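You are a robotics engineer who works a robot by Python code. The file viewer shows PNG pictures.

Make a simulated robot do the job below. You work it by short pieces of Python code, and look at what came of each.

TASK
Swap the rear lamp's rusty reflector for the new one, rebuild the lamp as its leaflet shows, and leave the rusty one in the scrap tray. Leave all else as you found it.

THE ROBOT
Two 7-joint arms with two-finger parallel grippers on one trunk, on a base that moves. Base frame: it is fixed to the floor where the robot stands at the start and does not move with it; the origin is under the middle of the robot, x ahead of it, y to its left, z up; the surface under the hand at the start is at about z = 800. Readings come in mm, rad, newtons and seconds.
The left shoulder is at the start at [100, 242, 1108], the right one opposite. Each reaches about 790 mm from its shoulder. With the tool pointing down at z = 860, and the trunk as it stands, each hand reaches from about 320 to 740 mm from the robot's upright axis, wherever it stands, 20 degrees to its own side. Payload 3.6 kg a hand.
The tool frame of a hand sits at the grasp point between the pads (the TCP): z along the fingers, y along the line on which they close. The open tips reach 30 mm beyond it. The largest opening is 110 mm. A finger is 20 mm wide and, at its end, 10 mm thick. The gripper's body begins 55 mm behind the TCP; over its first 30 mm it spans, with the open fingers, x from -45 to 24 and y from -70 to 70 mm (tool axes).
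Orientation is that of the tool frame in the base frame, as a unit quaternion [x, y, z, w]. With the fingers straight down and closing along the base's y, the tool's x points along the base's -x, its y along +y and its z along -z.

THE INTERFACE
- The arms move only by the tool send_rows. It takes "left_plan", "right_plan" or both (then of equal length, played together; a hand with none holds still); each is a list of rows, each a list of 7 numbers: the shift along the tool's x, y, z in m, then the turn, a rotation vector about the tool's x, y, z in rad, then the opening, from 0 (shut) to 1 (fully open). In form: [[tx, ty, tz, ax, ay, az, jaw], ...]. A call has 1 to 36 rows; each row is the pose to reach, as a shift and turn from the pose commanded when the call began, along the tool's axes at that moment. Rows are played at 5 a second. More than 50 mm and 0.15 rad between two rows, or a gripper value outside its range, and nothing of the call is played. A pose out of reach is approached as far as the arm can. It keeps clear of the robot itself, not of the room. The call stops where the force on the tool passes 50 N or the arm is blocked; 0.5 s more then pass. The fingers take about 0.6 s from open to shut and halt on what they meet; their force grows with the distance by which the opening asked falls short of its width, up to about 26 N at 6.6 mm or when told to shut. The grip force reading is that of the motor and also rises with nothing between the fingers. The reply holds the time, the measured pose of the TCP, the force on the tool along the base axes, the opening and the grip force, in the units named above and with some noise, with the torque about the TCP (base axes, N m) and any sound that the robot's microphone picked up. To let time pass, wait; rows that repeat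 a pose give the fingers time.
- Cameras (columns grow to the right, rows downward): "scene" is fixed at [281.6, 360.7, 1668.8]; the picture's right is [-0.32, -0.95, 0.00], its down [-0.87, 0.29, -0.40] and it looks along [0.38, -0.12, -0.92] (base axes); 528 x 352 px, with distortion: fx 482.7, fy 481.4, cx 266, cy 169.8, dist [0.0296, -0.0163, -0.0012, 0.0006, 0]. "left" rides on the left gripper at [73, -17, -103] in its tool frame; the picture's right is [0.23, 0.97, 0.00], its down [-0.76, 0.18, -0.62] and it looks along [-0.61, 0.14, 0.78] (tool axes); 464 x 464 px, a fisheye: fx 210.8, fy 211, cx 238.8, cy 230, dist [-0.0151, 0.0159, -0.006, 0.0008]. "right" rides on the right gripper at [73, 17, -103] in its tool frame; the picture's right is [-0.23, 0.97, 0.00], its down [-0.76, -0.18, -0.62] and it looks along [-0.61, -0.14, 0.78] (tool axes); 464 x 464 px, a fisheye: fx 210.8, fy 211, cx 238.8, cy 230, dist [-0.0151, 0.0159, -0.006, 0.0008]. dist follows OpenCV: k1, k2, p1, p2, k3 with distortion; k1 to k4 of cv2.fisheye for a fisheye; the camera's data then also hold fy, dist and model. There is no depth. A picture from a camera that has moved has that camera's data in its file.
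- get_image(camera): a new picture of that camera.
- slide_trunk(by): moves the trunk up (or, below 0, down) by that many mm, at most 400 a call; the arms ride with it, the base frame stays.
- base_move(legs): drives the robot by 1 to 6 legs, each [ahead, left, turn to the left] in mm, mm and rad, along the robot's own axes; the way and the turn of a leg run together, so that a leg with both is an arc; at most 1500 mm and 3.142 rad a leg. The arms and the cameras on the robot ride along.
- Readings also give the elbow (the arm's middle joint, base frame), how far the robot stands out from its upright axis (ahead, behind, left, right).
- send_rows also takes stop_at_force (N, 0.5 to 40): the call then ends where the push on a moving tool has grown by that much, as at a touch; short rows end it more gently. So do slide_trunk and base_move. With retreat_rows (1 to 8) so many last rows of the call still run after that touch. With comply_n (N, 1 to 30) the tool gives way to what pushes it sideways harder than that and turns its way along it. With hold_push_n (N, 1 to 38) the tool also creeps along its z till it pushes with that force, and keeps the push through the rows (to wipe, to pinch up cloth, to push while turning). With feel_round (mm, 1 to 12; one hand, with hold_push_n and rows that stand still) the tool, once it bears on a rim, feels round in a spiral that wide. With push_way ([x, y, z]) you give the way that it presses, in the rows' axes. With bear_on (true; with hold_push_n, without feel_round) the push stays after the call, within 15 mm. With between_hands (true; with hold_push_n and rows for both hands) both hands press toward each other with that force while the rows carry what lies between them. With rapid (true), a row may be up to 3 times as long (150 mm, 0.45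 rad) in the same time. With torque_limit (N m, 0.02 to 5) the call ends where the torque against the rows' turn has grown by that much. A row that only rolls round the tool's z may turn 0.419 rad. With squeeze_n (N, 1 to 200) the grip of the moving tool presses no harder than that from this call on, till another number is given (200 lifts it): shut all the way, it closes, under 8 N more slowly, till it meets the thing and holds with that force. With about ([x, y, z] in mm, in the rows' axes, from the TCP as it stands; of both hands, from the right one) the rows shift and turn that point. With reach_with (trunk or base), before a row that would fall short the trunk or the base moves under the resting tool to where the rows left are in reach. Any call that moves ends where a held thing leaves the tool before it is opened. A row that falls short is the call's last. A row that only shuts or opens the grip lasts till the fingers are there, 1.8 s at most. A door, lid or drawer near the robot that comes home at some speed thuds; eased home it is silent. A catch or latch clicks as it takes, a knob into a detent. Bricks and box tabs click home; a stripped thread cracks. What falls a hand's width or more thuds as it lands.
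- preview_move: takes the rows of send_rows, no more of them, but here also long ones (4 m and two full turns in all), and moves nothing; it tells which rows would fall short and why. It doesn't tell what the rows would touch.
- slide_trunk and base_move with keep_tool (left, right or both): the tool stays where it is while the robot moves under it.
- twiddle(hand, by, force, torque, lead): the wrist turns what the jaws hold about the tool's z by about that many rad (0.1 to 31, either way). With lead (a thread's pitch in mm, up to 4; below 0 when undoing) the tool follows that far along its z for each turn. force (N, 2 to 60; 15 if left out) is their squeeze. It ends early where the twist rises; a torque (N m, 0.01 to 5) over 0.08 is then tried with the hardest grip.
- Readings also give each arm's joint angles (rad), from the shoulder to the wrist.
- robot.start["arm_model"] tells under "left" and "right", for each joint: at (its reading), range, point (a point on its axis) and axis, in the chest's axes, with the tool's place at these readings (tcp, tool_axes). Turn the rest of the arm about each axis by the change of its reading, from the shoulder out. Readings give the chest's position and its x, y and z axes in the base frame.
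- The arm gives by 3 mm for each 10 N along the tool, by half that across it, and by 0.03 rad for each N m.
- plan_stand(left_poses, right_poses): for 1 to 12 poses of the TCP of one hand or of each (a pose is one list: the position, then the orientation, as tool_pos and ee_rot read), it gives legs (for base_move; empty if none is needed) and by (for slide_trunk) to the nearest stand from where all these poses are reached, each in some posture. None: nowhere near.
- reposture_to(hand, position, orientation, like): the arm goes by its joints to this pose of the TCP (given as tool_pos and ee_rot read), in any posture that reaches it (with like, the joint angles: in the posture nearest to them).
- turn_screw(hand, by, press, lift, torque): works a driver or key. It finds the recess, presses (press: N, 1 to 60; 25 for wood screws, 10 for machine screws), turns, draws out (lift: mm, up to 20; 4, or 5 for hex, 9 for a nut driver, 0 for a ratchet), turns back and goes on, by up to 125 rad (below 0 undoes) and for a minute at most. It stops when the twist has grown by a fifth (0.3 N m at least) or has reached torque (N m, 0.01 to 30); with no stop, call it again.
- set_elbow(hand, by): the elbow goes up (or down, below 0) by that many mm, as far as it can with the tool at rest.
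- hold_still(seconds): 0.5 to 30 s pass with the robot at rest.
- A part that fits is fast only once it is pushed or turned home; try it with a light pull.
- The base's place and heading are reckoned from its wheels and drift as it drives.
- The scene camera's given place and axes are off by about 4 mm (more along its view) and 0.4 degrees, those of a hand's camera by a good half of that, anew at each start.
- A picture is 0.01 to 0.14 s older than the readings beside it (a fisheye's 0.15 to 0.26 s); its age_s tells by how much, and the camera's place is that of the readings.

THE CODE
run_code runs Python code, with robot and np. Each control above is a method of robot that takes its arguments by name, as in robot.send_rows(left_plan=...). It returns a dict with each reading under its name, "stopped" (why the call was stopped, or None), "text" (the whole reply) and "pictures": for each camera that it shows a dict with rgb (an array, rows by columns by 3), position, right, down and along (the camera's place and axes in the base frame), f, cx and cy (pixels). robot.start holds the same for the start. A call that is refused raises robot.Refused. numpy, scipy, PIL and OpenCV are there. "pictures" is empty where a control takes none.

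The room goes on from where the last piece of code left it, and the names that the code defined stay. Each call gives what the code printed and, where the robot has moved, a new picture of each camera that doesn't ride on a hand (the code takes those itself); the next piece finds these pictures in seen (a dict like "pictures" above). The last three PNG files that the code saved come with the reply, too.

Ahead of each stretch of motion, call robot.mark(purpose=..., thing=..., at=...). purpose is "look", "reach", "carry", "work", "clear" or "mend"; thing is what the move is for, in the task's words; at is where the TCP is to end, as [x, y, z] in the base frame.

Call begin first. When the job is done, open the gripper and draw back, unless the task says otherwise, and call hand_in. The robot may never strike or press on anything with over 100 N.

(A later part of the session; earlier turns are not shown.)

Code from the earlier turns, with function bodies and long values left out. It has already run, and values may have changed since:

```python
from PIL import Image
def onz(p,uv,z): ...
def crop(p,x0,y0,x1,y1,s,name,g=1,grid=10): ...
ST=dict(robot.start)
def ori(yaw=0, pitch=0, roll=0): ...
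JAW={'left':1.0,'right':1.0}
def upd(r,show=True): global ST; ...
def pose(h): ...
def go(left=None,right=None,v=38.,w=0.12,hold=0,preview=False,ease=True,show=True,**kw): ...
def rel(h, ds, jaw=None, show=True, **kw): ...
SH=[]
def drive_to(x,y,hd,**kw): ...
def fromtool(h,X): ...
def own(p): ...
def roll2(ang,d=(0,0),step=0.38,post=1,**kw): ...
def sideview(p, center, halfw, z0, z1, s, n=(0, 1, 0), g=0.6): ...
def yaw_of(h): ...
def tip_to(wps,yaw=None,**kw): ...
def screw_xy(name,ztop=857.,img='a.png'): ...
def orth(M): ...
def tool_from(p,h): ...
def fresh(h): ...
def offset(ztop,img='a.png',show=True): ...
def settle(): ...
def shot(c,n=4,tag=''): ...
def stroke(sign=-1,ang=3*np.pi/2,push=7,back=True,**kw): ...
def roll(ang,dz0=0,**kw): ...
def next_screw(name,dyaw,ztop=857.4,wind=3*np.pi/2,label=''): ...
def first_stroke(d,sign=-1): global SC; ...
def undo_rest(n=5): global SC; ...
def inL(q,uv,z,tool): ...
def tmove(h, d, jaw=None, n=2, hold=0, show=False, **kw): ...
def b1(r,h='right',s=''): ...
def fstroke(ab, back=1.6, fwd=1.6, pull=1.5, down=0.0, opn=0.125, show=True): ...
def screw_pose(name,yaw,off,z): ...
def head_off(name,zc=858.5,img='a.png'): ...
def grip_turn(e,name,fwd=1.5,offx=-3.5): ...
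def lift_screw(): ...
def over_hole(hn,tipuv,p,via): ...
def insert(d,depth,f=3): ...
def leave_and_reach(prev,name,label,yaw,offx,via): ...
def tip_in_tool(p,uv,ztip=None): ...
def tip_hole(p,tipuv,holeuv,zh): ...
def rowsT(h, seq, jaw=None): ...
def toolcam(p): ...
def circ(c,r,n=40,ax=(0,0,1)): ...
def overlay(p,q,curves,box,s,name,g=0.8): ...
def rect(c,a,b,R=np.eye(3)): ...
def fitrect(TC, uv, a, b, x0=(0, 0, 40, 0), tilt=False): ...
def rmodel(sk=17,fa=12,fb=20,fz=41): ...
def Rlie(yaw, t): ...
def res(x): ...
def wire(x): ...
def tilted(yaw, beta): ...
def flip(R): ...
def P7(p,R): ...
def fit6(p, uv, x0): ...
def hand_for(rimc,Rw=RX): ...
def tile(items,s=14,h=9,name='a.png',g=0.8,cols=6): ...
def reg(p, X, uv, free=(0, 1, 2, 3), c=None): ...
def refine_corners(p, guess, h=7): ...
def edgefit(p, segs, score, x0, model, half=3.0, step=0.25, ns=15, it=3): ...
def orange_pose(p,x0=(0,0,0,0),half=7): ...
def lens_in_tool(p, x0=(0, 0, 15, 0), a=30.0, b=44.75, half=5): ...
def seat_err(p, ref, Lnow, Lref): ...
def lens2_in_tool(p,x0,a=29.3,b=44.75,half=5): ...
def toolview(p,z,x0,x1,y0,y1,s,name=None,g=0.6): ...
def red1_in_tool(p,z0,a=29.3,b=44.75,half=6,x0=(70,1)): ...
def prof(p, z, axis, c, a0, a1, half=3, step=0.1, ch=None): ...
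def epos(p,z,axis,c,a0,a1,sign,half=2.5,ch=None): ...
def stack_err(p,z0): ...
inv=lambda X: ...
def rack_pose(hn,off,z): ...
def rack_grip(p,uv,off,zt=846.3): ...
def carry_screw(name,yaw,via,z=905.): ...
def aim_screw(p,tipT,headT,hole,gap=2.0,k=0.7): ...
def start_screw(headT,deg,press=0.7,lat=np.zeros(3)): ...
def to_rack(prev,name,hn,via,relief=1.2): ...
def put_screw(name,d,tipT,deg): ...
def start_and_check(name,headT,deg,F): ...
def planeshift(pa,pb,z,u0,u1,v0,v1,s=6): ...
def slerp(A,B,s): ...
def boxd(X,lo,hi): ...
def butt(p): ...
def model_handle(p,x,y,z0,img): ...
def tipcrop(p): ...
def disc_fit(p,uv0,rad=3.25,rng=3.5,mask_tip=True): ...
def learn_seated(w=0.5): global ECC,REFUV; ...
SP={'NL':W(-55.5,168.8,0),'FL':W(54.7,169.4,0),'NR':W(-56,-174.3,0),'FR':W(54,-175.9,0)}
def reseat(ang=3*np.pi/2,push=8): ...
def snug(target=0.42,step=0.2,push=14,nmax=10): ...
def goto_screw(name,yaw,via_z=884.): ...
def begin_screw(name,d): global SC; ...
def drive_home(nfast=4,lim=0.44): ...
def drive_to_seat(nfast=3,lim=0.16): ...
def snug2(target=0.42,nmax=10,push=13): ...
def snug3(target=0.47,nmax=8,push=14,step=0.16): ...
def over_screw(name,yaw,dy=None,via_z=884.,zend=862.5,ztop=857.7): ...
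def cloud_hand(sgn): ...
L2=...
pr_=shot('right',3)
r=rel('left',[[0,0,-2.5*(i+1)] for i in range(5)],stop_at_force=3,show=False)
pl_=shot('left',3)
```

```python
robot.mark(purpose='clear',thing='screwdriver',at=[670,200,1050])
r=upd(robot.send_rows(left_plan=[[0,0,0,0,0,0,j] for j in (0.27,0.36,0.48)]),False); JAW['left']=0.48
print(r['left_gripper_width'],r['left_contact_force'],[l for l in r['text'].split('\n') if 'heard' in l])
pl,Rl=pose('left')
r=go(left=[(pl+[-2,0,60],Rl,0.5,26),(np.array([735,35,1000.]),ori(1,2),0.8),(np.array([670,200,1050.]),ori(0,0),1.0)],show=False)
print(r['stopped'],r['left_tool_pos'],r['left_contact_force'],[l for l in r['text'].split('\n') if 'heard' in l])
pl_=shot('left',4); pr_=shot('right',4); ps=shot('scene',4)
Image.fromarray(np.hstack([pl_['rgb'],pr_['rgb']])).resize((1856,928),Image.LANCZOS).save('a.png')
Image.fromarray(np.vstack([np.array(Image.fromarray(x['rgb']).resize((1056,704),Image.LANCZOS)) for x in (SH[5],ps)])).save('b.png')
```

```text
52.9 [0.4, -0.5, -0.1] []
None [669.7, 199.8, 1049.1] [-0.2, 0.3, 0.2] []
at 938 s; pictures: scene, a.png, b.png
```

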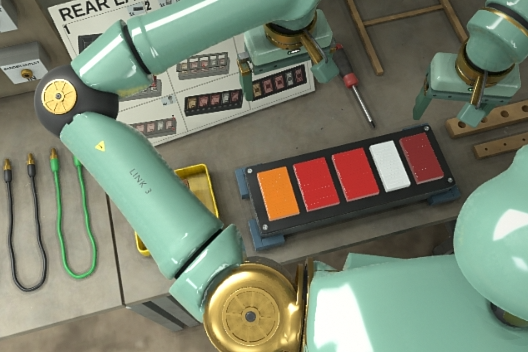

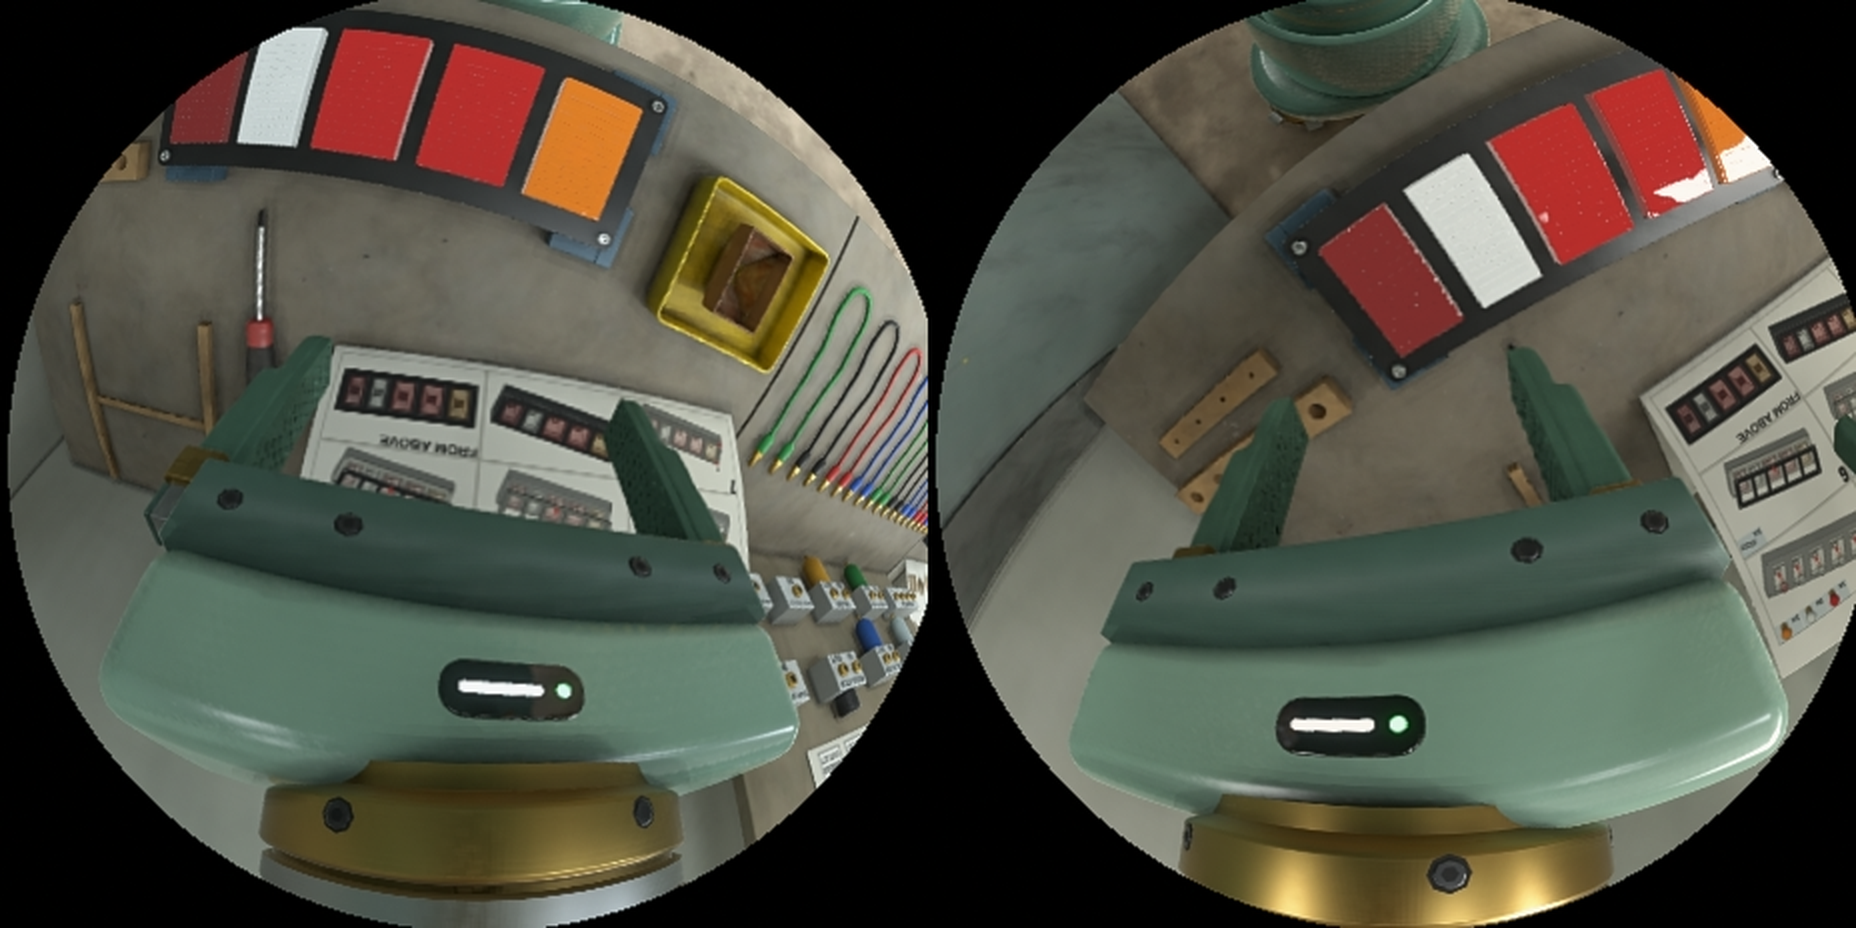

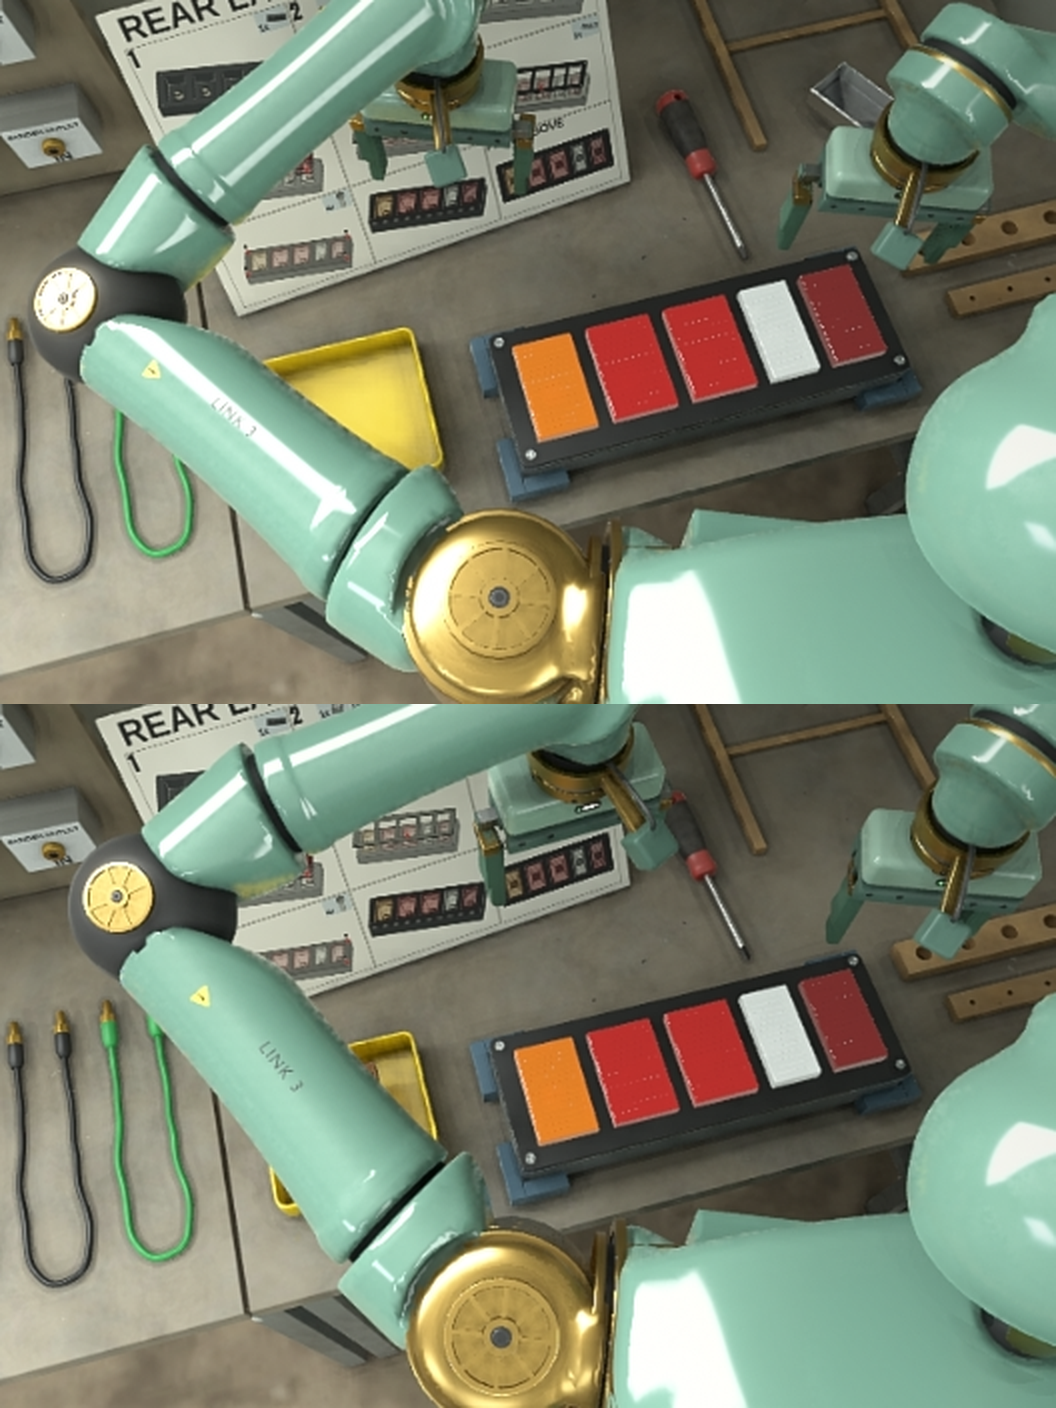

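```python
a=crop(SH[5],225,110,475,260,5,None,g=.8,grid=0); b=crop(ps,225,110,475,260,5,None,g=.8,grid=0)
Image.fromarray(np.vstack([a,b])).save('a.png')
print(ST['left_gripper_width'],ST['right_gripper_width'],ST['left_tool_pos'],ST['right_tool_pos'])
```

```text
108.9 77.2 [668.98, 200.7, 1047.3] [551.03, -29.96, 1020.21]
at 938 s; pictures: a.png
```

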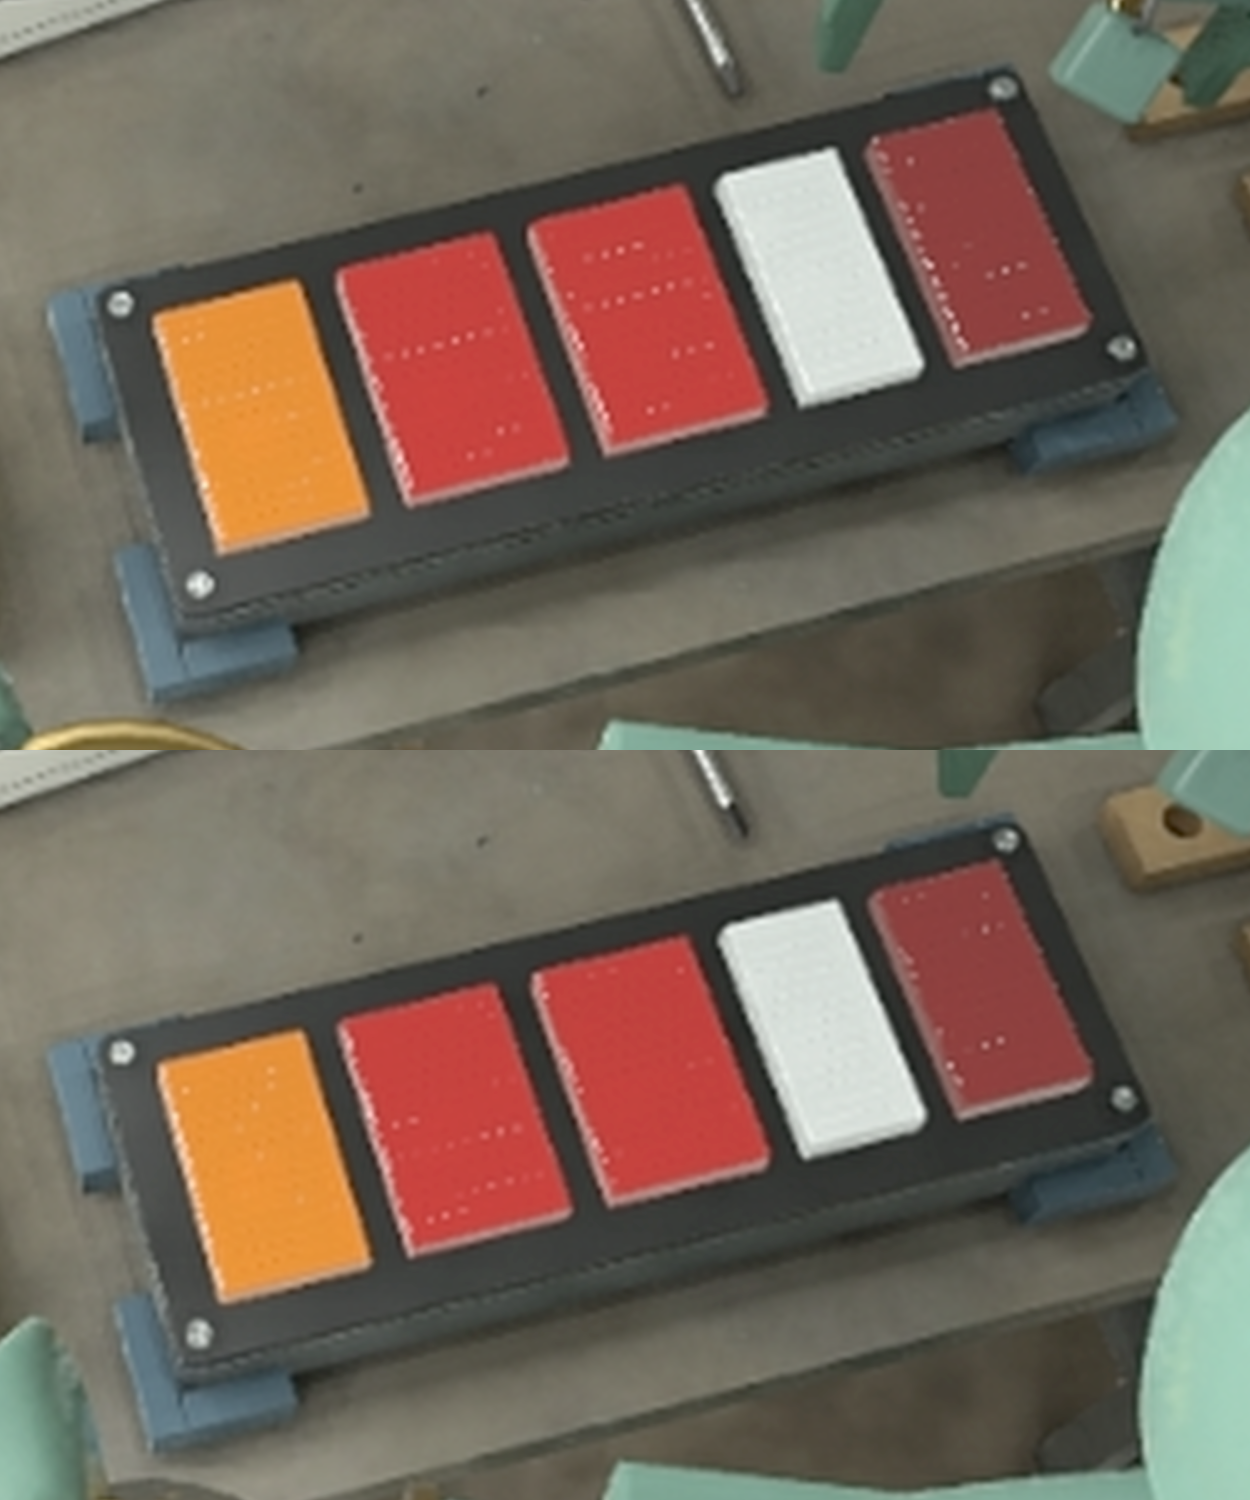

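Request:
hand_in()

```text
Handed in.
```

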